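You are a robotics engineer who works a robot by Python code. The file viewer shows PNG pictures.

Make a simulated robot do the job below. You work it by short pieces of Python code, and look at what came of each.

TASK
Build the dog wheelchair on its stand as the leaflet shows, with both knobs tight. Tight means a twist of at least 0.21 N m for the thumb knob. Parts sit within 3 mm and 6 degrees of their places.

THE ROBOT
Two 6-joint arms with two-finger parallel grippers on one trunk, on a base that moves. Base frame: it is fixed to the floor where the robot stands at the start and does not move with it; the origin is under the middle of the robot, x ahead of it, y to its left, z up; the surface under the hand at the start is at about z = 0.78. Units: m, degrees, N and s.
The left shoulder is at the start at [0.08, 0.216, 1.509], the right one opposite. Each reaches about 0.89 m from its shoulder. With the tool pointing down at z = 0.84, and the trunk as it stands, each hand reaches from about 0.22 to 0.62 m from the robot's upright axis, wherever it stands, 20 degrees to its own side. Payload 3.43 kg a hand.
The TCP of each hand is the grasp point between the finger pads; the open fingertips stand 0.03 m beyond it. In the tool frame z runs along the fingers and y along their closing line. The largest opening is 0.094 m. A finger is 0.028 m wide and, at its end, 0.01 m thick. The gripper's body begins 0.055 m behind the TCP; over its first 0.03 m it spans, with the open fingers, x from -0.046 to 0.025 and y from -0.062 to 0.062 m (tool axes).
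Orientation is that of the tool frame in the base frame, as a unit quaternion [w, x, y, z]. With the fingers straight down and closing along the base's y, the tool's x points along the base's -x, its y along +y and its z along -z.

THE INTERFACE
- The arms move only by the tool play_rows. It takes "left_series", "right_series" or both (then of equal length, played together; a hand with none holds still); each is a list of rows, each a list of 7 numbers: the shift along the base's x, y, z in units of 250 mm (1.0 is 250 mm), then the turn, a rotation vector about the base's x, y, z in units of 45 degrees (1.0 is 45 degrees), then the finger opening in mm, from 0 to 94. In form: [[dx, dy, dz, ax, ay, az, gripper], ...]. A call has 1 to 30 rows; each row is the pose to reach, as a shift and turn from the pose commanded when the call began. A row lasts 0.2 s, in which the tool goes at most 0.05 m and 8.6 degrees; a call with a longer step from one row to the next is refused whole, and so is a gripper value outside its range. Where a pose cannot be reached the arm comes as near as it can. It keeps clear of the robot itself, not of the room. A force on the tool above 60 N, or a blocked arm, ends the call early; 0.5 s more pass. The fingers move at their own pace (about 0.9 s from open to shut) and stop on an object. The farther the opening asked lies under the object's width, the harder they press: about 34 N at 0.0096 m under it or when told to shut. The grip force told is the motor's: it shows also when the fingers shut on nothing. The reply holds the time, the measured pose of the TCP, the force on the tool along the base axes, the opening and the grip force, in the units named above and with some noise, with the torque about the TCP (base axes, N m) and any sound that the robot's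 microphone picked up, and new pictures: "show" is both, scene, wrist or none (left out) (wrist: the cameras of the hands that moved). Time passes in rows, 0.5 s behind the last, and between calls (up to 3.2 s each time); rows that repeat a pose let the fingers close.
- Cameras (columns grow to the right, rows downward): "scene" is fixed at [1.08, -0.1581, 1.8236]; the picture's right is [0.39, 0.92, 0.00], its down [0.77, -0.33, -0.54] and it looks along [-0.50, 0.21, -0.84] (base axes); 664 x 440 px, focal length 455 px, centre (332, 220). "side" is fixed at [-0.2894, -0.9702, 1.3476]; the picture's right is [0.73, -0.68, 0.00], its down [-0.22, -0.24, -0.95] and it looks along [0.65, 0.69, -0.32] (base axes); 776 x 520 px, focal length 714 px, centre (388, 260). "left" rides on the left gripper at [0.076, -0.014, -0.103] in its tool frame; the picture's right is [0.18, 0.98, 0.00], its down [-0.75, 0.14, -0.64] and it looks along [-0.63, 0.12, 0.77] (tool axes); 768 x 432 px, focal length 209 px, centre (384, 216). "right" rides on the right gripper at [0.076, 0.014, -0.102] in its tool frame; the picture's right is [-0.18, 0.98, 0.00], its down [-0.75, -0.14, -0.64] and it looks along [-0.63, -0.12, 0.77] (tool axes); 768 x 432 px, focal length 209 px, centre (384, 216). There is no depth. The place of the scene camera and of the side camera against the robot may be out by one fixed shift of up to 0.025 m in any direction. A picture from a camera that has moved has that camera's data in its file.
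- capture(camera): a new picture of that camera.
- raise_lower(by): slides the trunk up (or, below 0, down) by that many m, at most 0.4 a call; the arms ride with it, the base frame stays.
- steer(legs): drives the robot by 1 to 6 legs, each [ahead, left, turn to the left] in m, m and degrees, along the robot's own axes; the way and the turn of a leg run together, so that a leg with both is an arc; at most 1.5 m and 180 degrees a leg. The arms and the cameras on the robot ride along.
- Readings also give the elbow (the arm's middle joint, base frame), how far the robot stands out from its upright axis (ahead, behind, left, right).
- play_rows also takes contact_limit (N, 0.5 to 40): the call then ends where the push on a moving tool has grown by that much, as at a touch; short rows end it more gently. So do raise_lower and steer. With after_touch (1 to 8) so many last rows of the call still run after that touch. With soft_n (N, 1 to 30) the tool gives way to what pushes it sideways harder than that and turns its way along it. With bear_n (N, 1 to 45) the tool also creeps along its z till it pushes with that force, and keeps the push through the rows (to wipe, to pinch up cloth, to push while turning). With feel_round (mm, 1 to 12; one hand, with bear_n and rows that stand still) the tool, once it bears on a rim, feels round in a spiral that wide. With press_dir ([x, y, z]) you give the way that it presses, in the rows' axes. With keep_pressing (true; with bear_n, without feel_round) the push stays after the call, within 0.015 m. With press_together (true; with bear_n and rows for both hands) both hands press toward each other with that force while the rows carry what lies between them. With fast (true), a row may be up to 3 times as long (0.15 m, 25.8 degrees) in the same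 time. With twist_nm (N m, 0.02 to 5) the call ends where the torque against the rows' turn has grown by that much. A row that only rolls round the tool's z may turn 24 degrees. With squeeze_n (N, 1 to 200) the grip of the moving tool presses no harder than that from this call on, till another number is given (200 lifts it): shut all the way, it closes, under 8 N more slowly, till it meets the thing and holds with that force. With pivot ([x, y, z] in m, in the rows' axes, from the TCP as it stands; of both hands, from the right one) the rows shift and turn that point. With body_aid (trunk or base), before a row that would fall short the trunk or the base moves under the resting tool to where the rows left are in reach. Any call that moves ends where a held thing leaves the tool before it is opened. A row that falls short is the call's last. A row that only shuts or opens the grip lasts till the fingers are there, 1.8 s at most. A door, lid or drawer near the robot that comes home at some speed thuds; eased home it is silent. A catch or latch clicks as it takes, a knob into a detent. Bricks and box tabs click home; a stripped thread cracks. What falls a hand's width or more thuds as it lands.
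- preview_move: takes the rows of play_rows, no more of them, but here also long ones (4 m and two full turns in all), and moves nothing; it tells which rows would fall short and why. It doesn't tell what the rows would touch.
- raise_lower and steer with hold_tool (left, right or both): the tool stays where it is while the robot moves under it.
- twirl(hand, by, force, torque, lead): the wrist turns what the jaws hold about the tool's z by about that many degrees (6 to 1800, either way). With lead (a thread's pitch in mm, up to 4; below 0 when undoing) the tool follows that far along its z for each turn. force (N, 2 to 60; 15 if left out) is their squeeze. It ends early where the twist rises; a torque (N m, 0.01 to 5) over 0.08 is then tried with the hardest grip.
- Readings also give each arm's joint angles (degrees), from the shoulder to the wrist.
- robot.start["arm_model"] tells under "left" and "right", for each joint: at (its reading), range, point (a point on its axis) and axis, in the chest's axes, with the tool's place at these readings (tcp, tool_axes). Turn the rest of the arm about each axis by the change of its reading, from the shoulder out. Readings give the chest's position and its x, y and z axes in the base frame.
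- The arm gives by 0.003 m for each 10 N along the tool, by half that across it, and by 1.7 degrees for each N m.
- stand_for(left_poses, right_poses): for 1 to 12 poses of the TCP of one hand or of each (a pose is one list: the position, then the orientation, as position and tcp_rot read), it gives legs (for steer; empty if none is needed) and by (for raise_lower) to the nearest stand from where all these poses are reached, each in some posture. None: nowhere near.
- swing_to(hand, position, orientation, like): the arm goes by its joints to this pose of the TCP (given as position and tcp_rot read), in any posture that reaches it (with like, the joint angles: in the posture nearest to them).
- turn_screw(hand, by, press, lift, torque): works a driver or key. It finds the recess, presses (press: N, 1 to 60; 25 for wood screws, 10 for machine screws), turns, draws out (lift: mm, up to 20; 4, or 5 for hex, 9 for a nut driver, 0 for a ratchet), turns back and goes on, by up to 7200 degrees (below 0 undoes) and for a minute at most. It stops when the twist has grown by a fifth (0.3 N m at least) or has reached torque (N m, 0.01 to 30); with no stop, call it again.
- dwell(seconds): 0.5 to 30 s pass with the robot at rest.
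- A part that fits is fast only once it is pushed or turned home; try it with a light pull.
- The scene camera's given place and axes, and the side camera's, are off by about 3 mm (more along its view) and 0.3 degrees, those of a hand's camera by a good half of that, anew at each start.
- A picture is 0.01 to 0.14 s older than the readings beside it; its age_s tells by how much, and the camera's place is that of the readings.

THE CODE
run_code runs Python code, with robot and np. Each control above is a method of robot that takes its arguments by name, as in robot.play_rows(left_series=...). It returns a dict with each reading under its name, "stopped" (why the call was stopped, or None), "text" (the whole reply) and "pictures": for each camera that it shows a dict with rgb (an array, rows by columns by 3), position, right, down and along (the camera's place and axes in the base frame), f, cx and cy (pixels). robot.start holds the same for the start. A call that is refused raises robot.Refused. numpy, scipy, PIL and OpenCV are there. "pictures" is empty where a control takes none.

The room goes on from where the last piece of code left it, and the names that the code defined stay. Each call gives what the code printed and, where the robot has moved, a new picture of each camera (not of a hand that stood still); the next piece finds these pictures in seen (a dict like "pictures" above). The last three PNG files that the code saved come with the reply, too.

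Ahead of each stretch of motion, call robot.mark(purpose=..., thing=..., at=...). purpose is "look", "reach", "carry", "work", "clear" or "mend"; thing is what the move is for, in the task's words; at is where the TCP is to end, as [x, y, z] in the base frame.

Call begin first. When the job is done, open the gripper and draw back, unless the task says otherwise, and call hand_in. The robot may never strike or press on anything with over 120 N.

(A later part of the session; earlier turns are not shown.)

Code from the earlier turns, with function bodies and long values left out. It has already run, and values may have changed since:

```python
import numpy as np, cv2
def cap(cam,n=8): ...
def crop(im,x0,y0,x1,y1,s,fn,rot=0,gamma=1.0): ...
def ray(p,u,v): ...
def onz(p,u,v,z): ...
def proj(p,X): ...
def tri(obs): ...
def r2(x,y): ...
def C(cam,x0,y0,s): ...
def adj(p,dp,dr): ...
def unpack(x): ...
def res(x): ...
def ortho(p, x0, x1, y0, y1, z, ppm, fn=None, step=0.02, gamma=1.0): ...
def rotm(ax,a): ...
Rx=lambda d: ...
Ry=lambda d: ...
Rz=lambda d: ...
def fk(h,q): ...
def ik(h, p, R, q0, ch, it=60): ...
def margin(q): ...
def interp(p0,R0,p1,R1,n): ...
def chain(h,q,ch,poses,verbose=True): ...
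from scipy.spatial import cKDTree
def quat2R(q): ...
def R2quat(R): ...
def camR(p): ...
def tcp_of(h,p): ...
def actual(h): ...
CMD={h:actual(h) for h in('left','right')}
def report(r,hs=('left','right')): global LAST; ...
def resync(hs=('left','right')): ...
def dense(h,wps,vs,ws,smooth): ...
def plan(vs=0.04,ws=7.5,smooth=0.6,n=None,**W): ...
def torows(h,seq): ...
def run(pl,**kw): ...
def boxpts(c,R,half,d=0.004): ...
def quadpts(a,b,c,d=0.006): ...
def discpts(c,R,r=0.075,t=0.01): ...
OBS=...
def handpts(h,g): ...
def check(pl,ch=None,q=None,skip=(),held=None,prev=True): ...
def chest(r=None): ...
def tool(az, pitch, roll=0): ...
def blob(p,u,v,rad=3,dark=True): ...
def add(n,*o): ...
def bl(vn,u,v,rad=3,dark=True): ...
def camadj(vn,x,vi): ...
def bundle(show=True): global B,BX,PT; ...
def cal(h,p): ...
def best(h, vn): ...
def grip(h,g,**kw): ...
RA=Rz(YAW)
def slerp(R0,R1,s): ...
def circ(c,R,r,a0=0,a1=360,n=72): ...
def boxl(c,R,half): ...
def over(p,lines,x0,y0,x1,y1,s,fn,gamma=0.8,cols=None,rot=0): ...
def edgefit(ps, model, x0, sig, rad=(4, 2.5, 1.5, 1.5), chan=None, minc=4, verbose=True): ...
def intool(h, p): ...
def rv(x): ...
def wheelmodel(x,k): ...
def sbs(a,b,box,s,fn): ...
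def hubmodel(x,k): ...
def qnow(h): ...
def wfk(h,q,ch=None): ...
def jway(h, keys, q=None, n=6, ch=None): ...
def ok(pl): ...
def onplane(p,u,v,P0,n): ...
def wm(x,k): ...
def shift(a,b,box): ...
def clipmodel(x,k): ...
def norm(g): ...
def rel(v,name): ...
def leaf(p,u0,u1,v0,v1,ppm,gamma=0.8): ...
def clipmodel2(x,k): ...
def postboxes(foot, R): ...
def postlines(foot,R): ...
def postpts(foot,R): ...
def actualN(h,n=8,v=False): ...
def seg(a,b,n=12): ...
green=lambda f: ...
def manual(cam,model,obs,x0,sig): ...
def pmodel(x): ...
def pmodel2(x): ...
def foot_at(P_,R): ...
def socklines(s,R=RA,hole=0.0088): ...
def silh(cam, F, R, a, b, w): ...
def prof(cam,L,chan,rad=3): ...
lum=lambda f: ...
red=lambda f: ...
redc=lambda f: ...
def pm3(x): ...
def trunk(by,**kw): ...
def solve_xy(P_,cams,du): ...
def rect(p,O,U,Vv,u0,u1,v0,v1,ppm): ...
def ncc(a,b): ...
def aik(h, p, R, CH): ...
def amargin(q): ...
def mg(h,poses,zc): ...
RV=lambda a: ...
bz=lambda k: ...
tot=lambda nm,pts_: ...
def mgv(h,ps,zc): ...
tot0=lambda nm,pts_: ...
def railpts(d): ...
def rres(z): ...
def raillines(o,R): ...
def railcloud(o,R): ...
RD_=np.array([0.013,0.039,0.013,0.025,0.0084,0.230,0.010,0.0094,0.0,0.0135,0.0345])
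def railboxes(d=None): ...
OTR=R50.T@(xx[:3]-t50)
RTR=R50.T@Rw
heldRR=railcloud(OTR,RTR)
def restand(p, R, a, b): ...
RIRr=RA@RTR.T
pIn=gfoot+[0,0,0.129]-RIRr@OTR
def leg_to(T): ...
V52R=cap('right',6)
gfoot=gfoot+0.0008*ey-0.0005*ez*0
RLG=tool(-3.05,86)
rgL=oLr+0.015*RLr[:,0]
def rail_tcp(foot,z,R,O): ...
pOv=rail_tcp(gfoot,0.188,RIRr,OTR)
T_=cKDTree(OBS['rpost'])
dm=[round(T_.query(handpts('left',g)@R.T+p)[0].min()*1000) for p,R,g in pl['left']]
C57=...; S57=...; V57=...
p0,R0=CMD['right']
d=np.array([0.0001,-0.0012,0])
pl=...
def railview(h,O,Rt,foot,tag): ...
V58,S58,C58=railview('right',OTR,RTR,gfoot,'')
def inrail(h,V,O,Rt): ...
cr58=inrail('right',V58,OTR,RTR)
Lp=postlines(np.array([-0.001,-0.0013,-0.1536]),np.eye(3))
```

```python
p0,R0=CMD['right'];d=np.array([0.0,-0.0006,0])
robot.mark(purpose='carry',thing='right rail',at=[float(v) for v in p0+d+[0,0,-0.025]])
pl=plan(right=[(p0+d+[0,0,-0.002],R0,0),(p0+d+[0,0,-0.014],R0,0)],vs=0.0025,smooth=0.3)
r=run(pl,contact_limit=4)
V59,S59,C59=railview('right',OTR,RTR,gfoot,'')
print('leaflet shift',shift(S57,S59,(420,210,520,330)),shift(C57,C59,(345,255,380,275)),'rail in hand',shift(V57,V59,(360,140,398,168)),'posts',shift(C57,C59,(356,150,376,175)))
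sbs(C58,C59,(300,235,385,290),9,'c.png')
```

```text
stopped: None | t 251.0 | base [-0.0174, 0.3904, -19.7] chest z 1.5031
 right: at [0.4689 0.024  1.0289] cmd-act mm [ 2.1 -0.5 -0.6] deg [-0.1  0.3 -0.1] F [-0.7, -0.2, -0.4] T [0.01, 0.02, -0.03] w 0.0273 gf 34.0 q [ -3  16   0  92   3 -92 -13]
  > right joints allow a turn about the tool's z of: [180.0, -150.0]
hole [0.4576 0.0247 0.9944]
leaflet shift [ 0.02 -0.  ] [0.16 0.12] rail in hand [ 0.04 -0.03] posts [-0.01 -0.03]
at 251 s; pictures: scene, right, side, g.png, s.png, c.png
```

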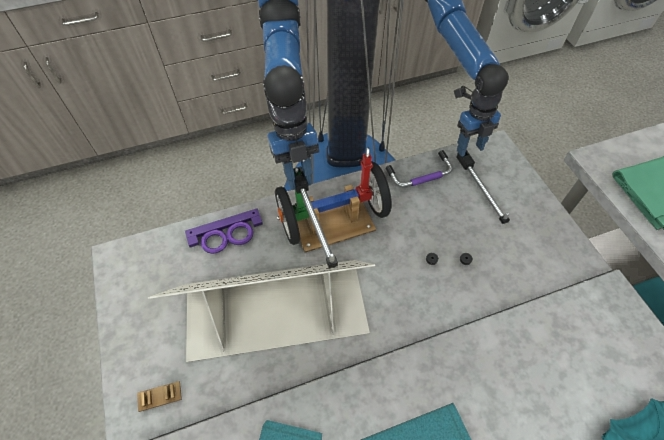

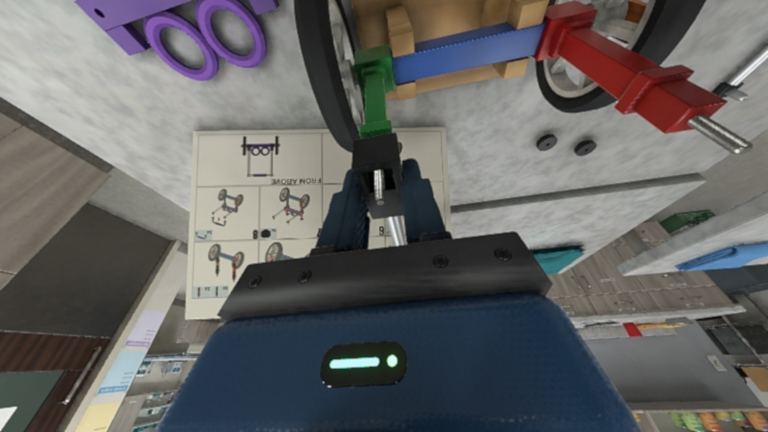

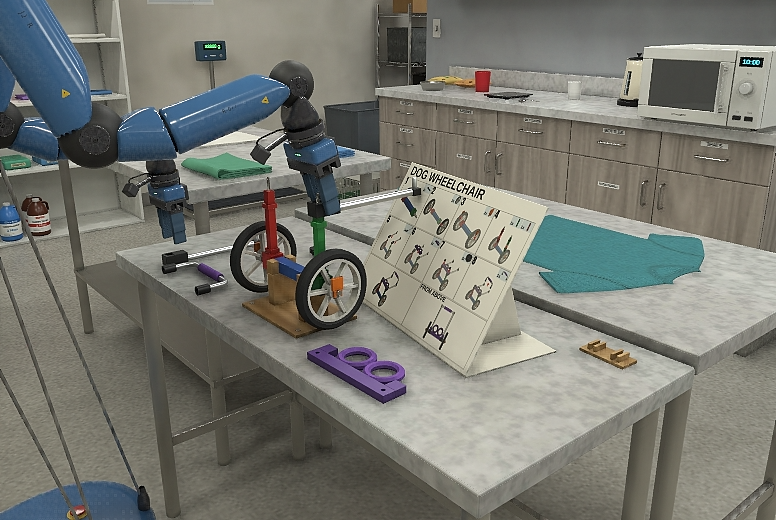

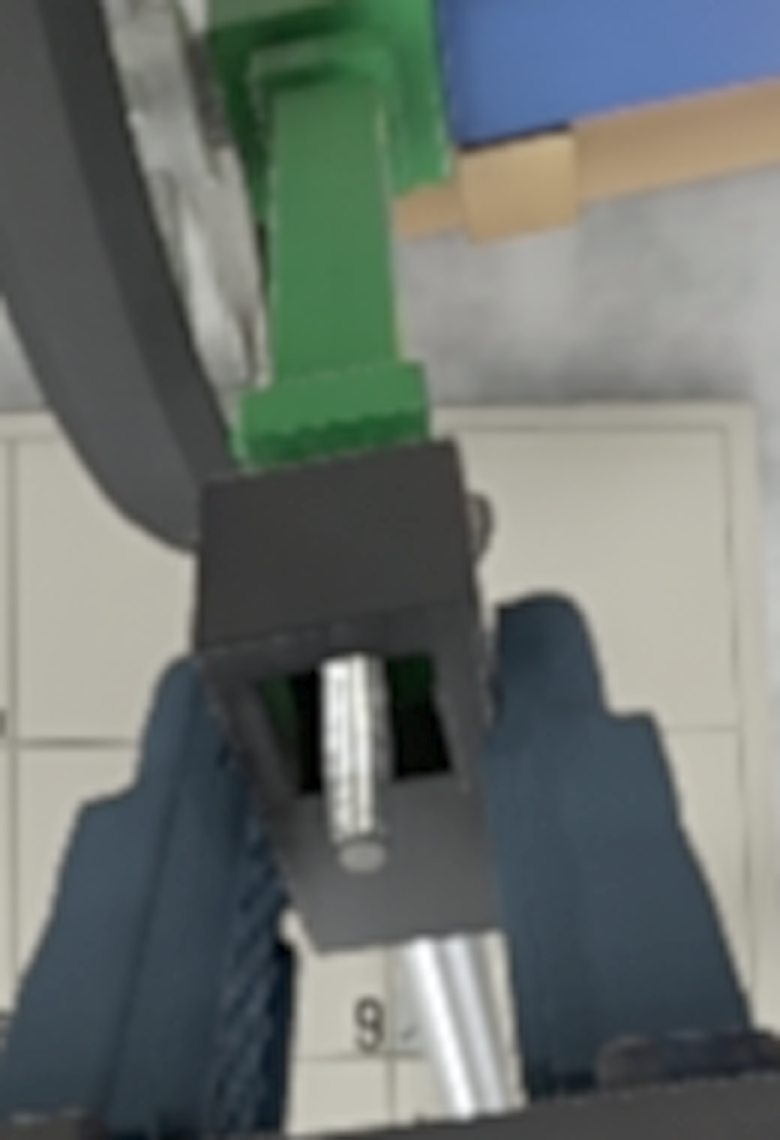

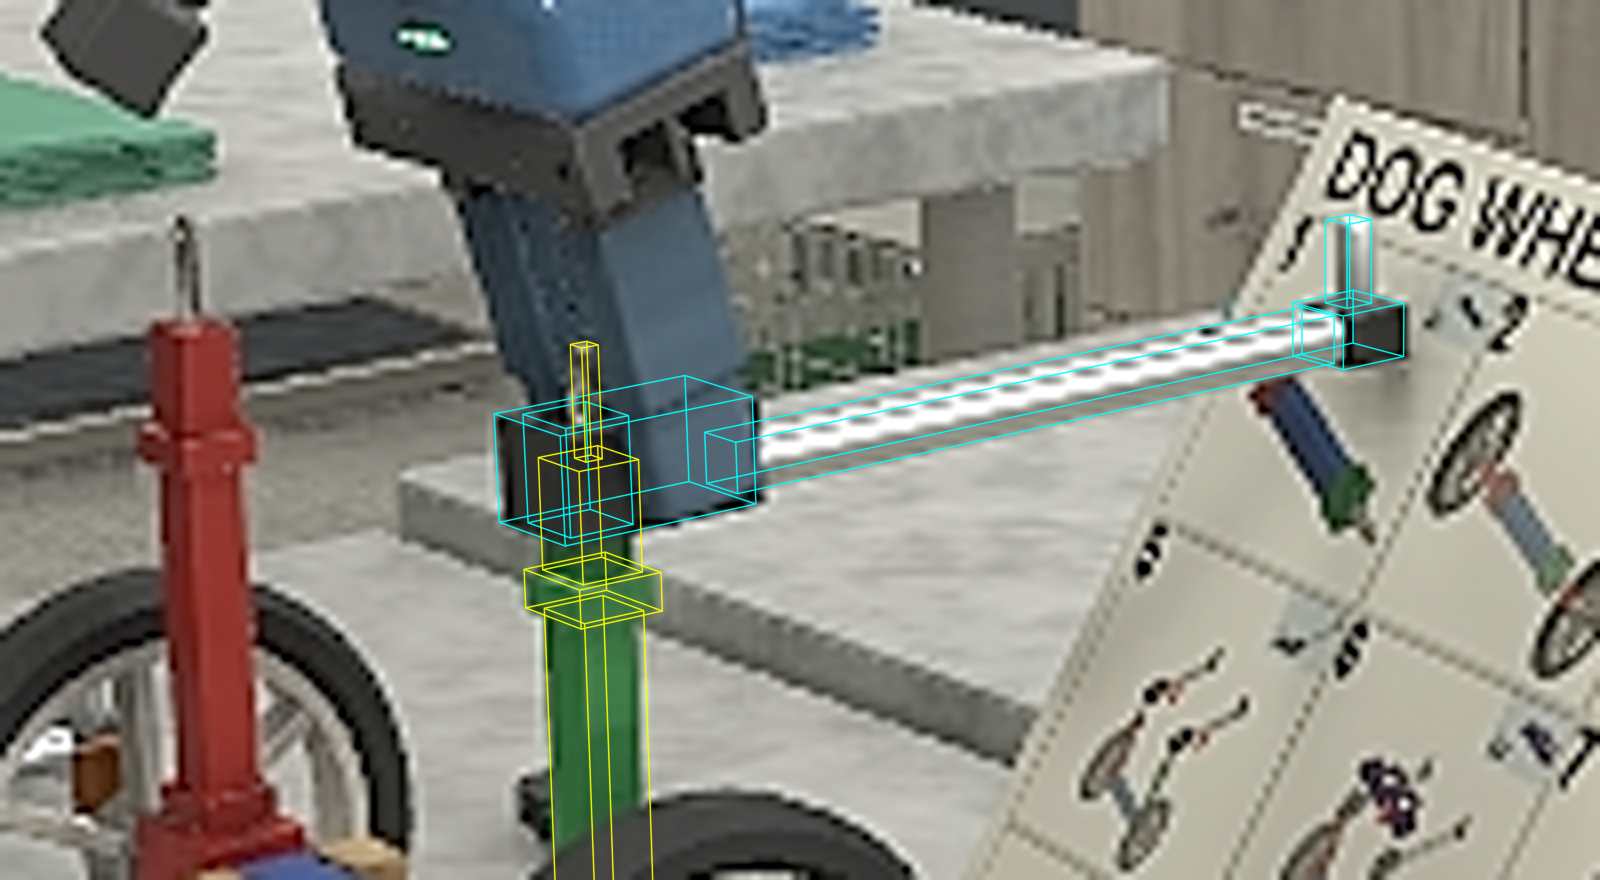

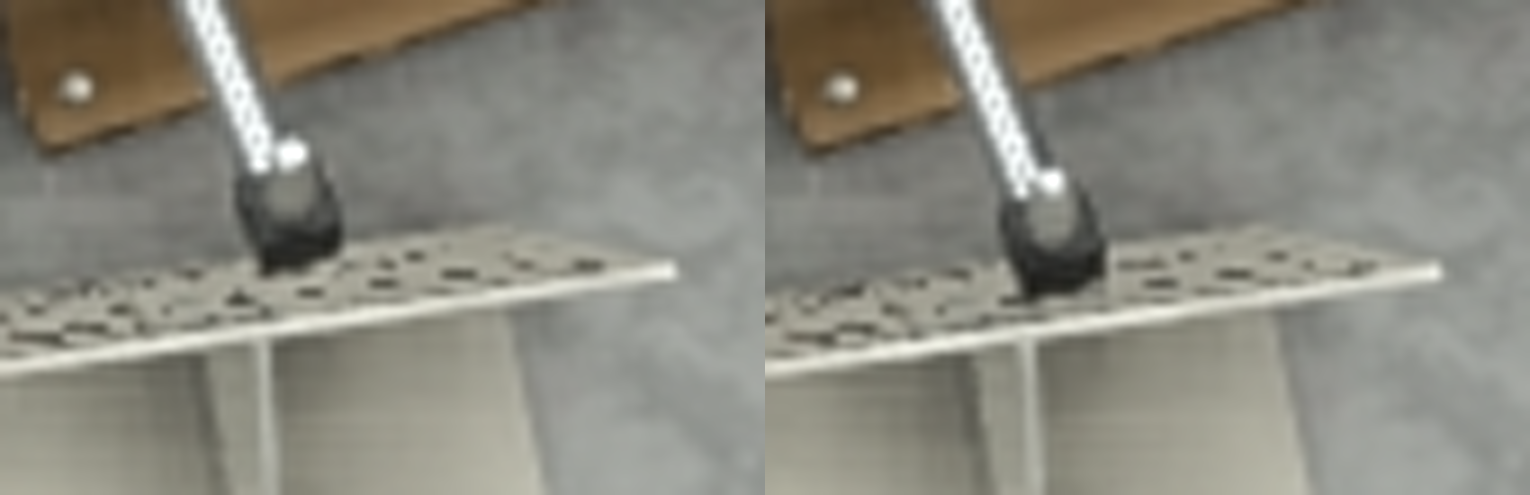

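```python
p0,R0=CMD['right']
robot.mark(purpose='carry',thing='right rail',at=[float(v) for v in p0+[0,0,-0.0125]])
pl=plan(right=[(p0+[0,0,-0.0128],R0,0)],vs=0.002,smooth=0.3)
r=run(pl,contact_limit=8)
V60,S60,C60=railview('right',OTR,RTR,gfoot,'')
print('leaflet shift',shift(S57,S60,(420,210,520,330)),shift(C57,C60,(345,255,380,275)),'rail in hand',shift(V57,V60,(360,140,398,168)),'posts',shift(C57,C60,(356,150,376,175)))
sbs(C58,C60,(140,235,390,370),3,'c.png')
```

```text
stopped: stopped in row 8 (right hand): the force on the tool changed by as much as was asked; the commanded pose now lies on the row's line, as far along as the tool got | t 253.4 | base [-0.0174, 0.3904, -19.7] chest z 1.503
 right: at [0.4703 0.0234 1.0201] cmd-act mm [ 0.7  0.1 -4.6] deg [-0.2 -0.2 -0.1] F [0.0, 0.0, 0.8] T [-0.01, -0.02, -0.01] w 0.0273 gf 33.5 q [ -3  16   0  90   3 -91 -13]
  > right joints allow a turn about the tool's z of: [180.0, -150.0]
  > stopped in row 8 (right hand): the force on the tool changed by as much as was asked; the commanded pose now lies on the row's line, as far along as the tool got
hole [0.4587 0.0241 0.9857]
leaflet shift [ 0.62 -0.48] [0.02 0.02] rail in hand [0.02 0.  ] posts [0.01 0.  ]
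at 253 s; pictures: scene, right, side, g.png, s.png, c.png
```

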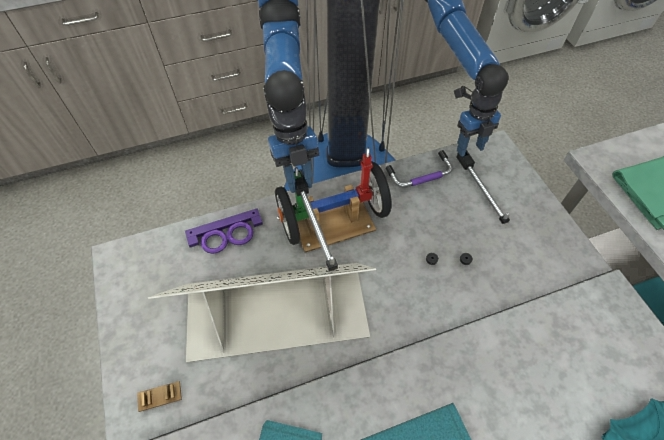

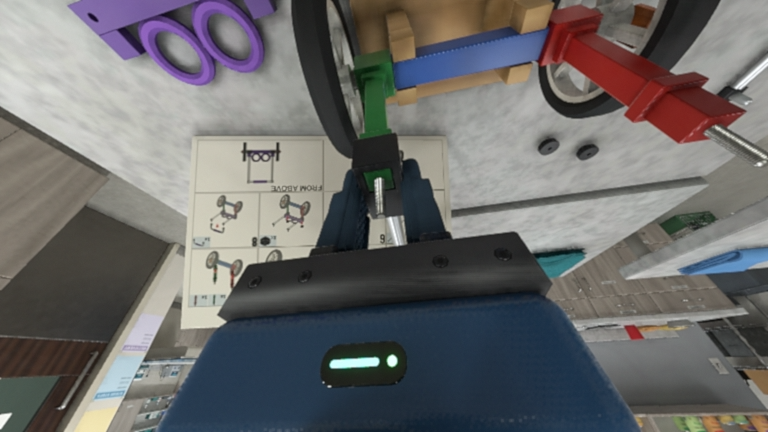

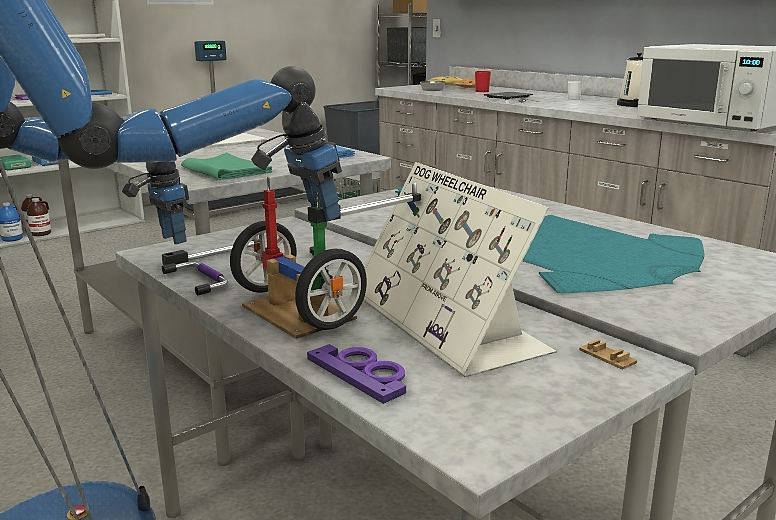

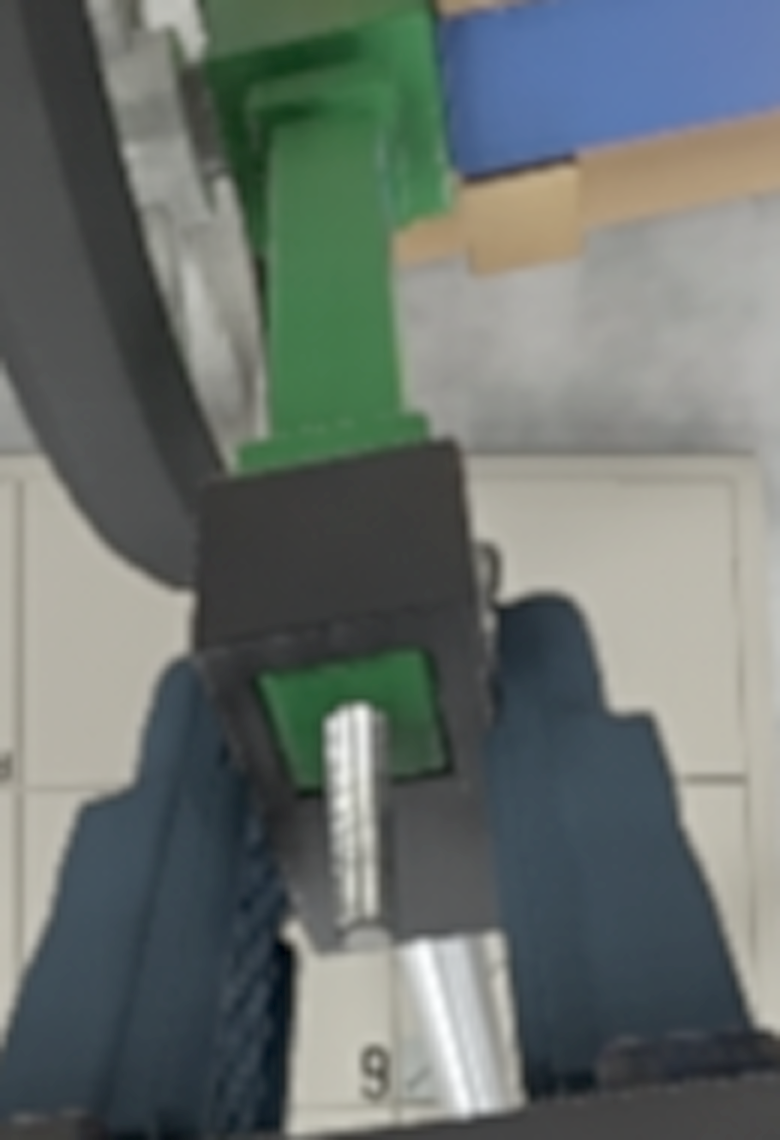

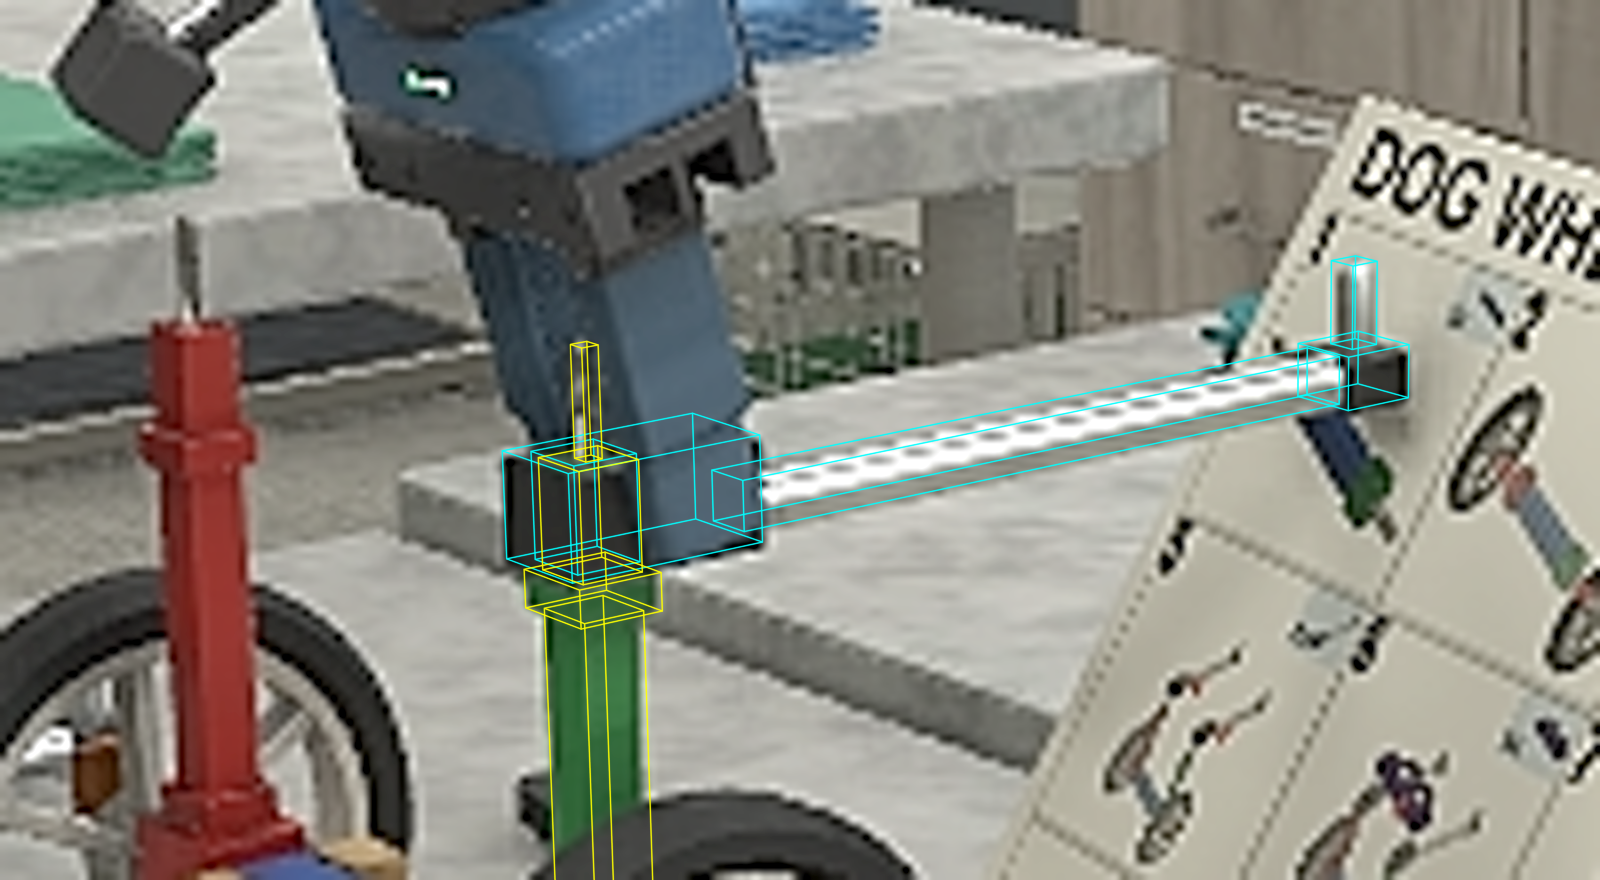

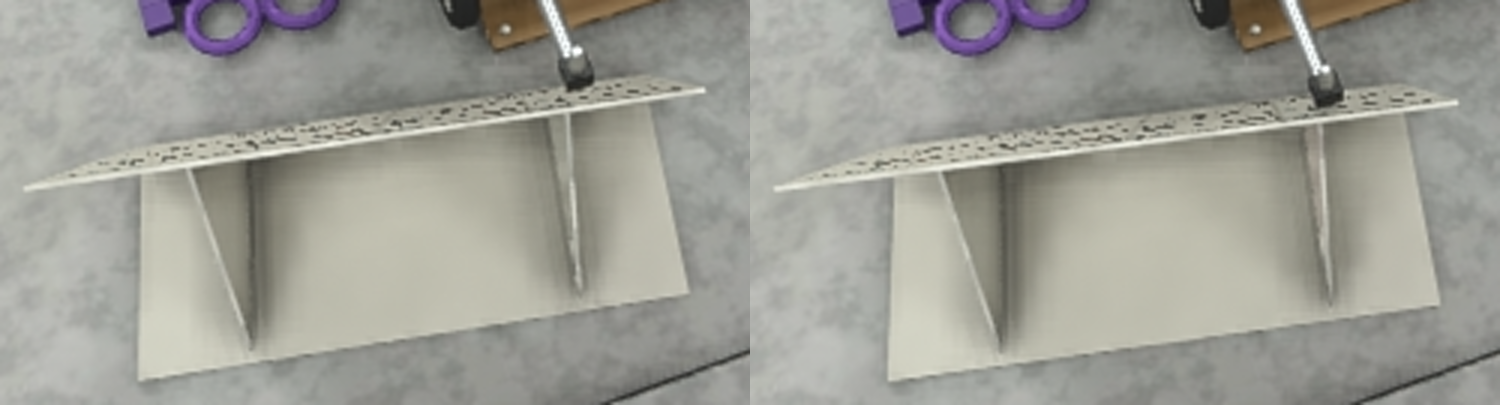

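```python
cr60=inrail('right',V60,OTR,RTR)
crop(V60,345,115,415,225,11,'g.png',gamma=0.6)
sbs(S59,S60,(303,195,343,240),20,'s.png')
o_=np.array([(238,447),(427,412),(362,934),(355,720)])/6+[320,60]
def mm(x):
    return np.array([(-0.0105,-0.0105,-0.009),(-0.0105,0.0105,-0.009),(0,0,0.052),(0,0,0.026)])+x
print(manual(cr60,mm,o_,[0,0,0],[0.0005,0.001,0.003])*1000)
```

```text
resid px [[-0.4, -0.4], [-0.7, -0.4], [0.6, 0.1], [0.2, 0.6]]
[ 1.1729 -0.4617 -2.7291]
at 253 s; pictures: g.png, s.png
```

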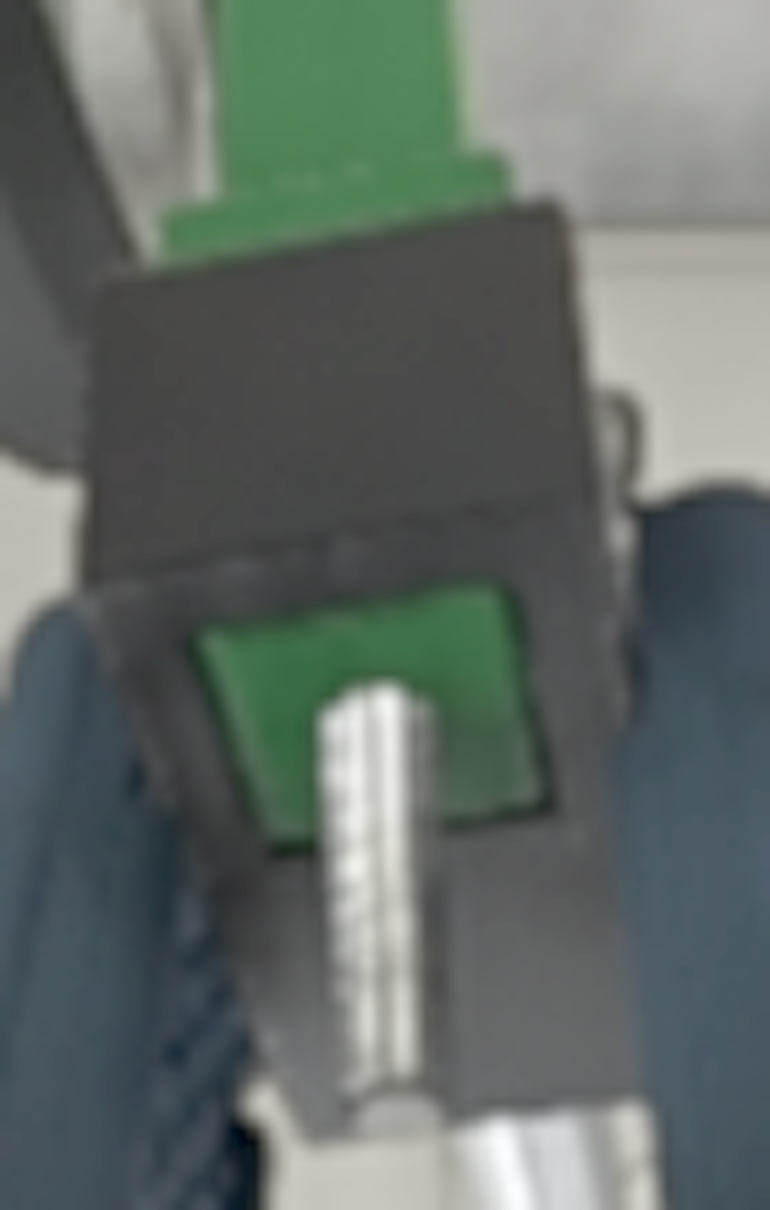

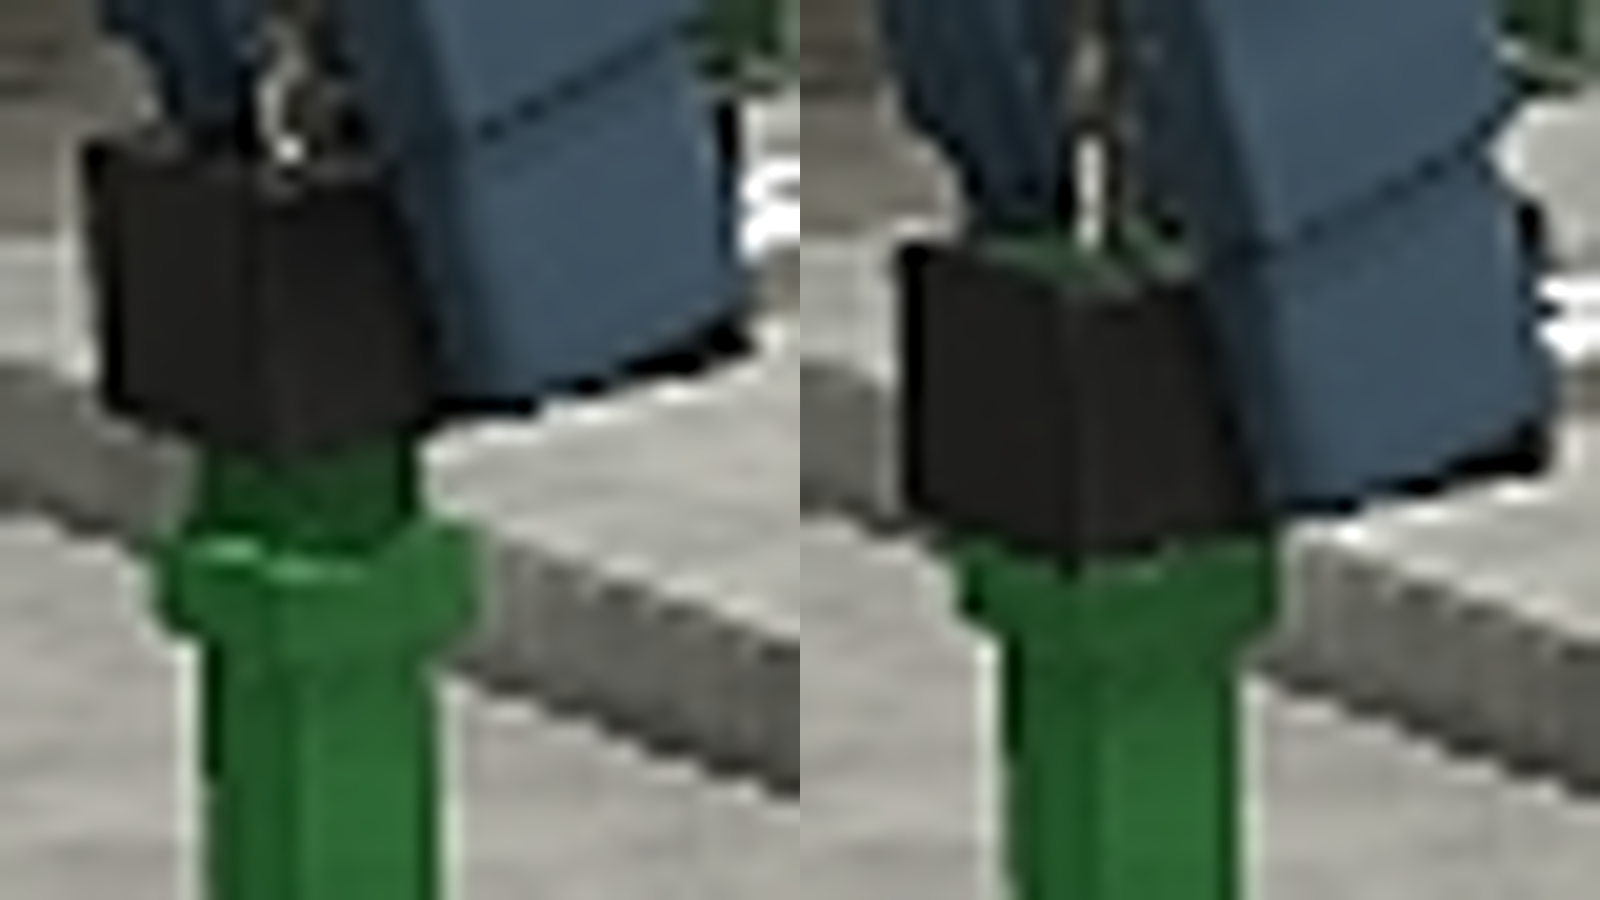

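```python
robot.mark(purpose='clear',thing='right rail',at=[float(v) for v in CMD['right'][0]+[0,0,0.06]])
r=grip('right',46)
V61,S61,C61=railview('right',OTR,RTR,gfoot,'')
print('tip',shift(S60,S61,(404,182,423,203)),'block',shift(S60,S61,(305,204,318,222)),'red post',shift(S60,S61,(260,176,282,215)),'leaflet',shift(S60,S61,(430,170,480,230)))
sbs(S60,S61,(255,165,435,260),5,'s.png')
V61L=cap('left',6);c61L=cal('left',V61L)
crop(V61L,350,95,425,250,8,'l.png',gamma=0.6)
```

```text
stopped: None | t 254.2 | base [-0.0174, 0.3904, -19.7] chest z 1.5031
 right: at [0.4705 0.0234 1.0198] cmd-act mm [-0.3 -0.1  0.4] deg [ 0. -0. -0.] F [-0.1, -0.5, -0.5] T [-0.03, -0.03, 0.01] w 0.0462 gf 0.0 q [ -3  16   0  90   3 -91 -13]
  > right joints allow a turn about the tool's z of: [180.0, -150.0]
hole [0.4589 0.0242 0.9853]
tip [0.   0.03] block [-0.02  0.02] red post [0.01 0.  ] leaflet [0. 0.]
at 254 s; pictures: scene, right, side, g.png, s.png, l.png
```

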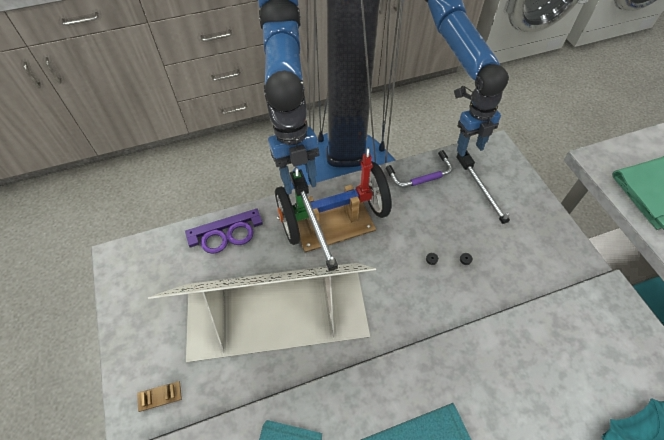

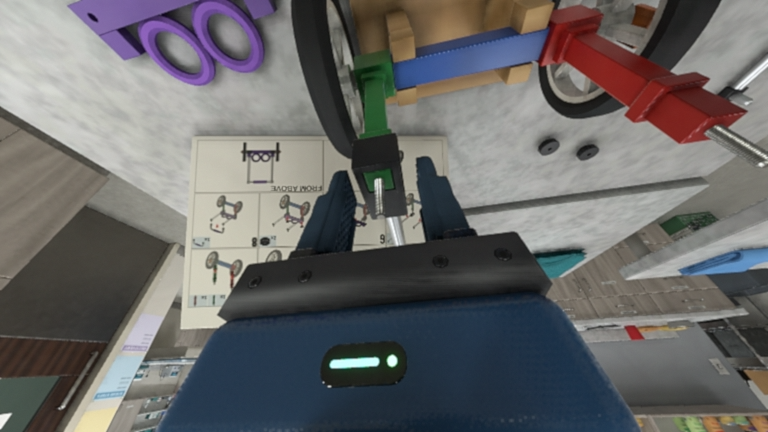

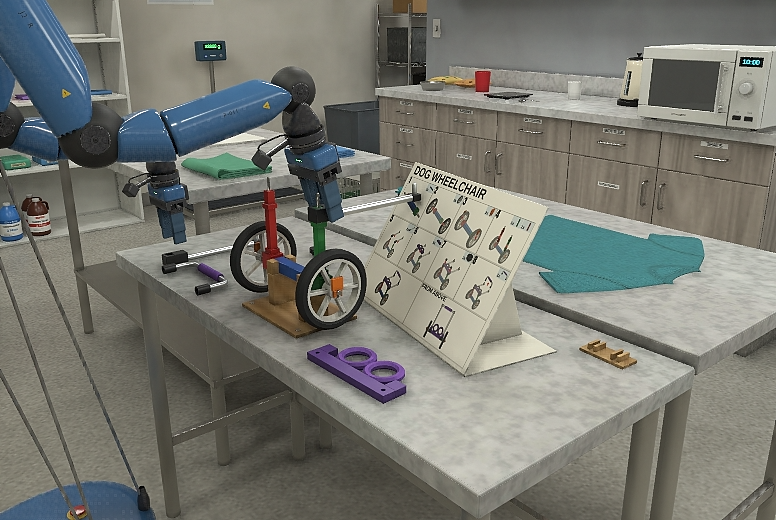

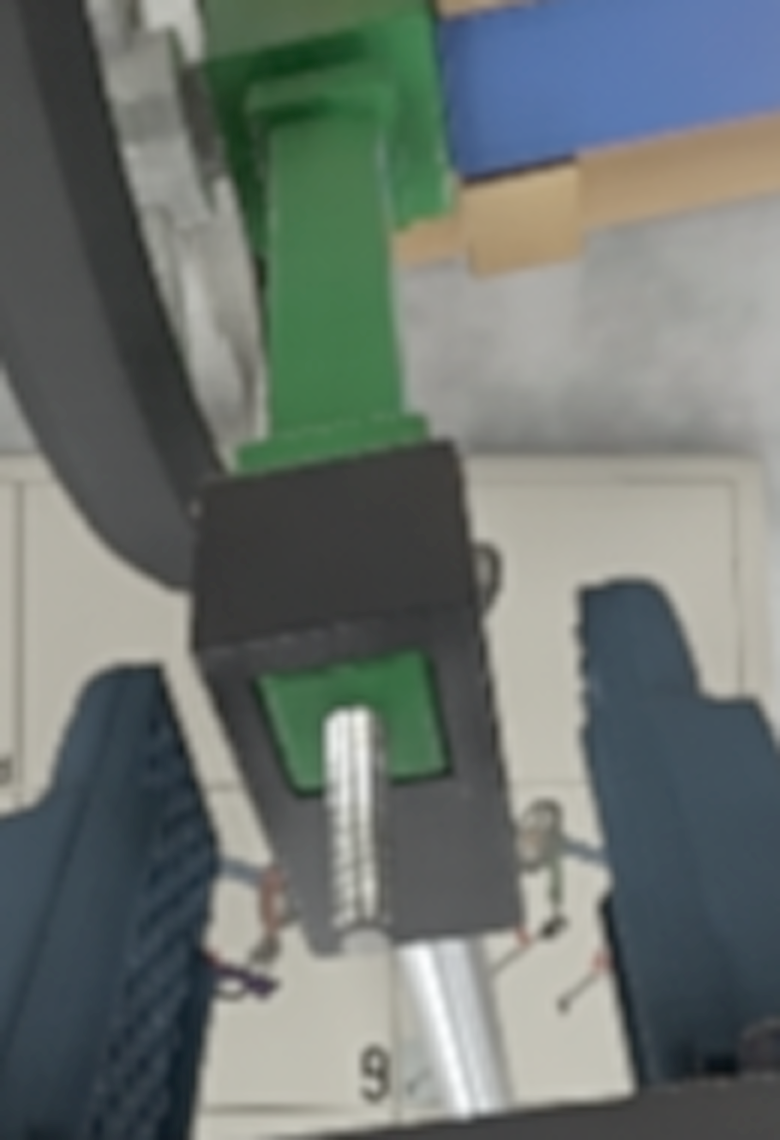

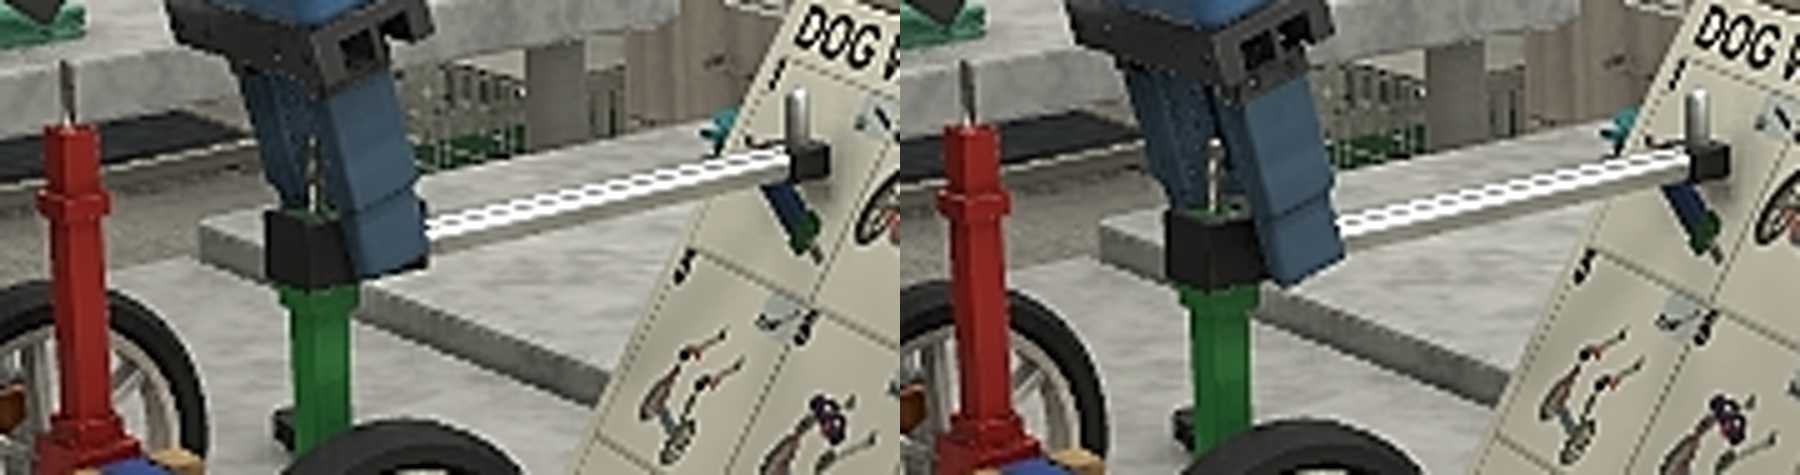

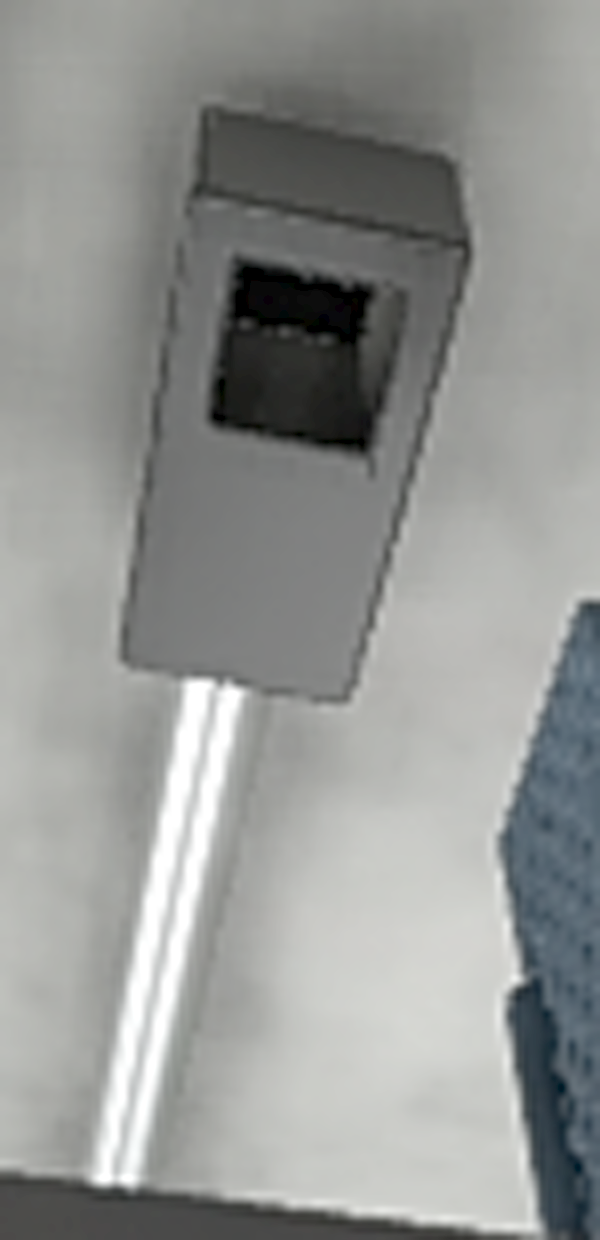

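```python
o61=np.array([(203,105),(455,157),(472,247),(195,188),(120,662),(352,703),(232,258),(410,288),(375,455),(208,425)])/8+[350,95]
xx=manual(c61L,lambda x:railpts(RD_)[2]@Rz(x[3]).T+x[:3],o61,[0.4147,0.5457,0.7795,-3.05],[.003,.003,.001,0.2]);print(xx)
oLr=xx[:3];RLr=Rz(xx[3]);RLG=tool(xx[3],86);rgL=oLr+0.015*RLr[:,0];rgL[2]=0.8125
ch=chest();print(ch)
for zc in(1.37,1.35,1.33,1.31,1.29):
    c_=ch.copy();c_[2]=zc
    print(zc,'k1',np.round(aik('left',(0.676,0.292,0.815),RV(0),c_)[0,:5]),'k2',np.round(aik('left',(0.71,0.371,0.815),RV(0),c_)[0,:5]),'S',np.round(aik('right',(0.415,-0.17,0.811),tool(-2,90),c_)[0]),np.round(aik('right',(0.415,-0.17,0.87),tool(-2,90),c_)[0]))
c61R=cal('right',V61);c52R=cal('right',V52R)
crop(V61,60,0,290,100,7,'g.png');crop(V52R,305,25,445,130,11,'g2.png')
ortho(cal('side',S61),0.33,0.47,-0.29,-0.05,0.7925,6000,'s.png')
```

```text
resid px [[0.5, 0.0], [-0.1, 0.0], [-0.2, 0.3], [0.0, 0.6], [0.4, 0.4], [-0.4, 0.0], [0.5, -0.6], [0.1, 0.0], [-0.6, -0.5], [-0.1, -0.6]]
[ 0.4139  0.5454  0.7816 -2.9986]
[ -0.0174   0.389    1.5031 -19.7124]
1.37 k1 [-7. nan nan 27. -0.] k2 [ 1. nan nan 19. -0.] S [ 18.  33.  50.  -0. -84. -35.] [ 18.  32.  64.   0. -96. -35.]
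1.35 k1 [-7. nan nan 27. -0.] k2 [ 1. nan nan 19. -0.] S [ 18.  32.  56.  -0. -88. -35.] [ 18.  32.  67.  -0. -99. -35.]
1.33 k1 [-7. nan nan 27. -0.] k2 [ 1. nan nan 19. -0.] S [ 18.  32.  60.  -0. -92. -35.] [  18.   32.   70.   -0. -102.  -35.]
1.31 k1 [ -7.  50.  30.   0. -81.] k2 [  1.  51.  29.   0. -80.] S [ 18.  32.  64.  -0. -96. -35.] [  18.   33.   73.    0. -106.  -35.]
1.29 k1 [ -7.  48.  38.  -0. -86.] k2 [  1.  49.  37.   0. -86.] S [ 18.  32.  67.  -0. -99. -35.] [  18.   33.   76.    0. -109.  -35.]
at 254 s; pictures: g.png, g2.png, s.png
```

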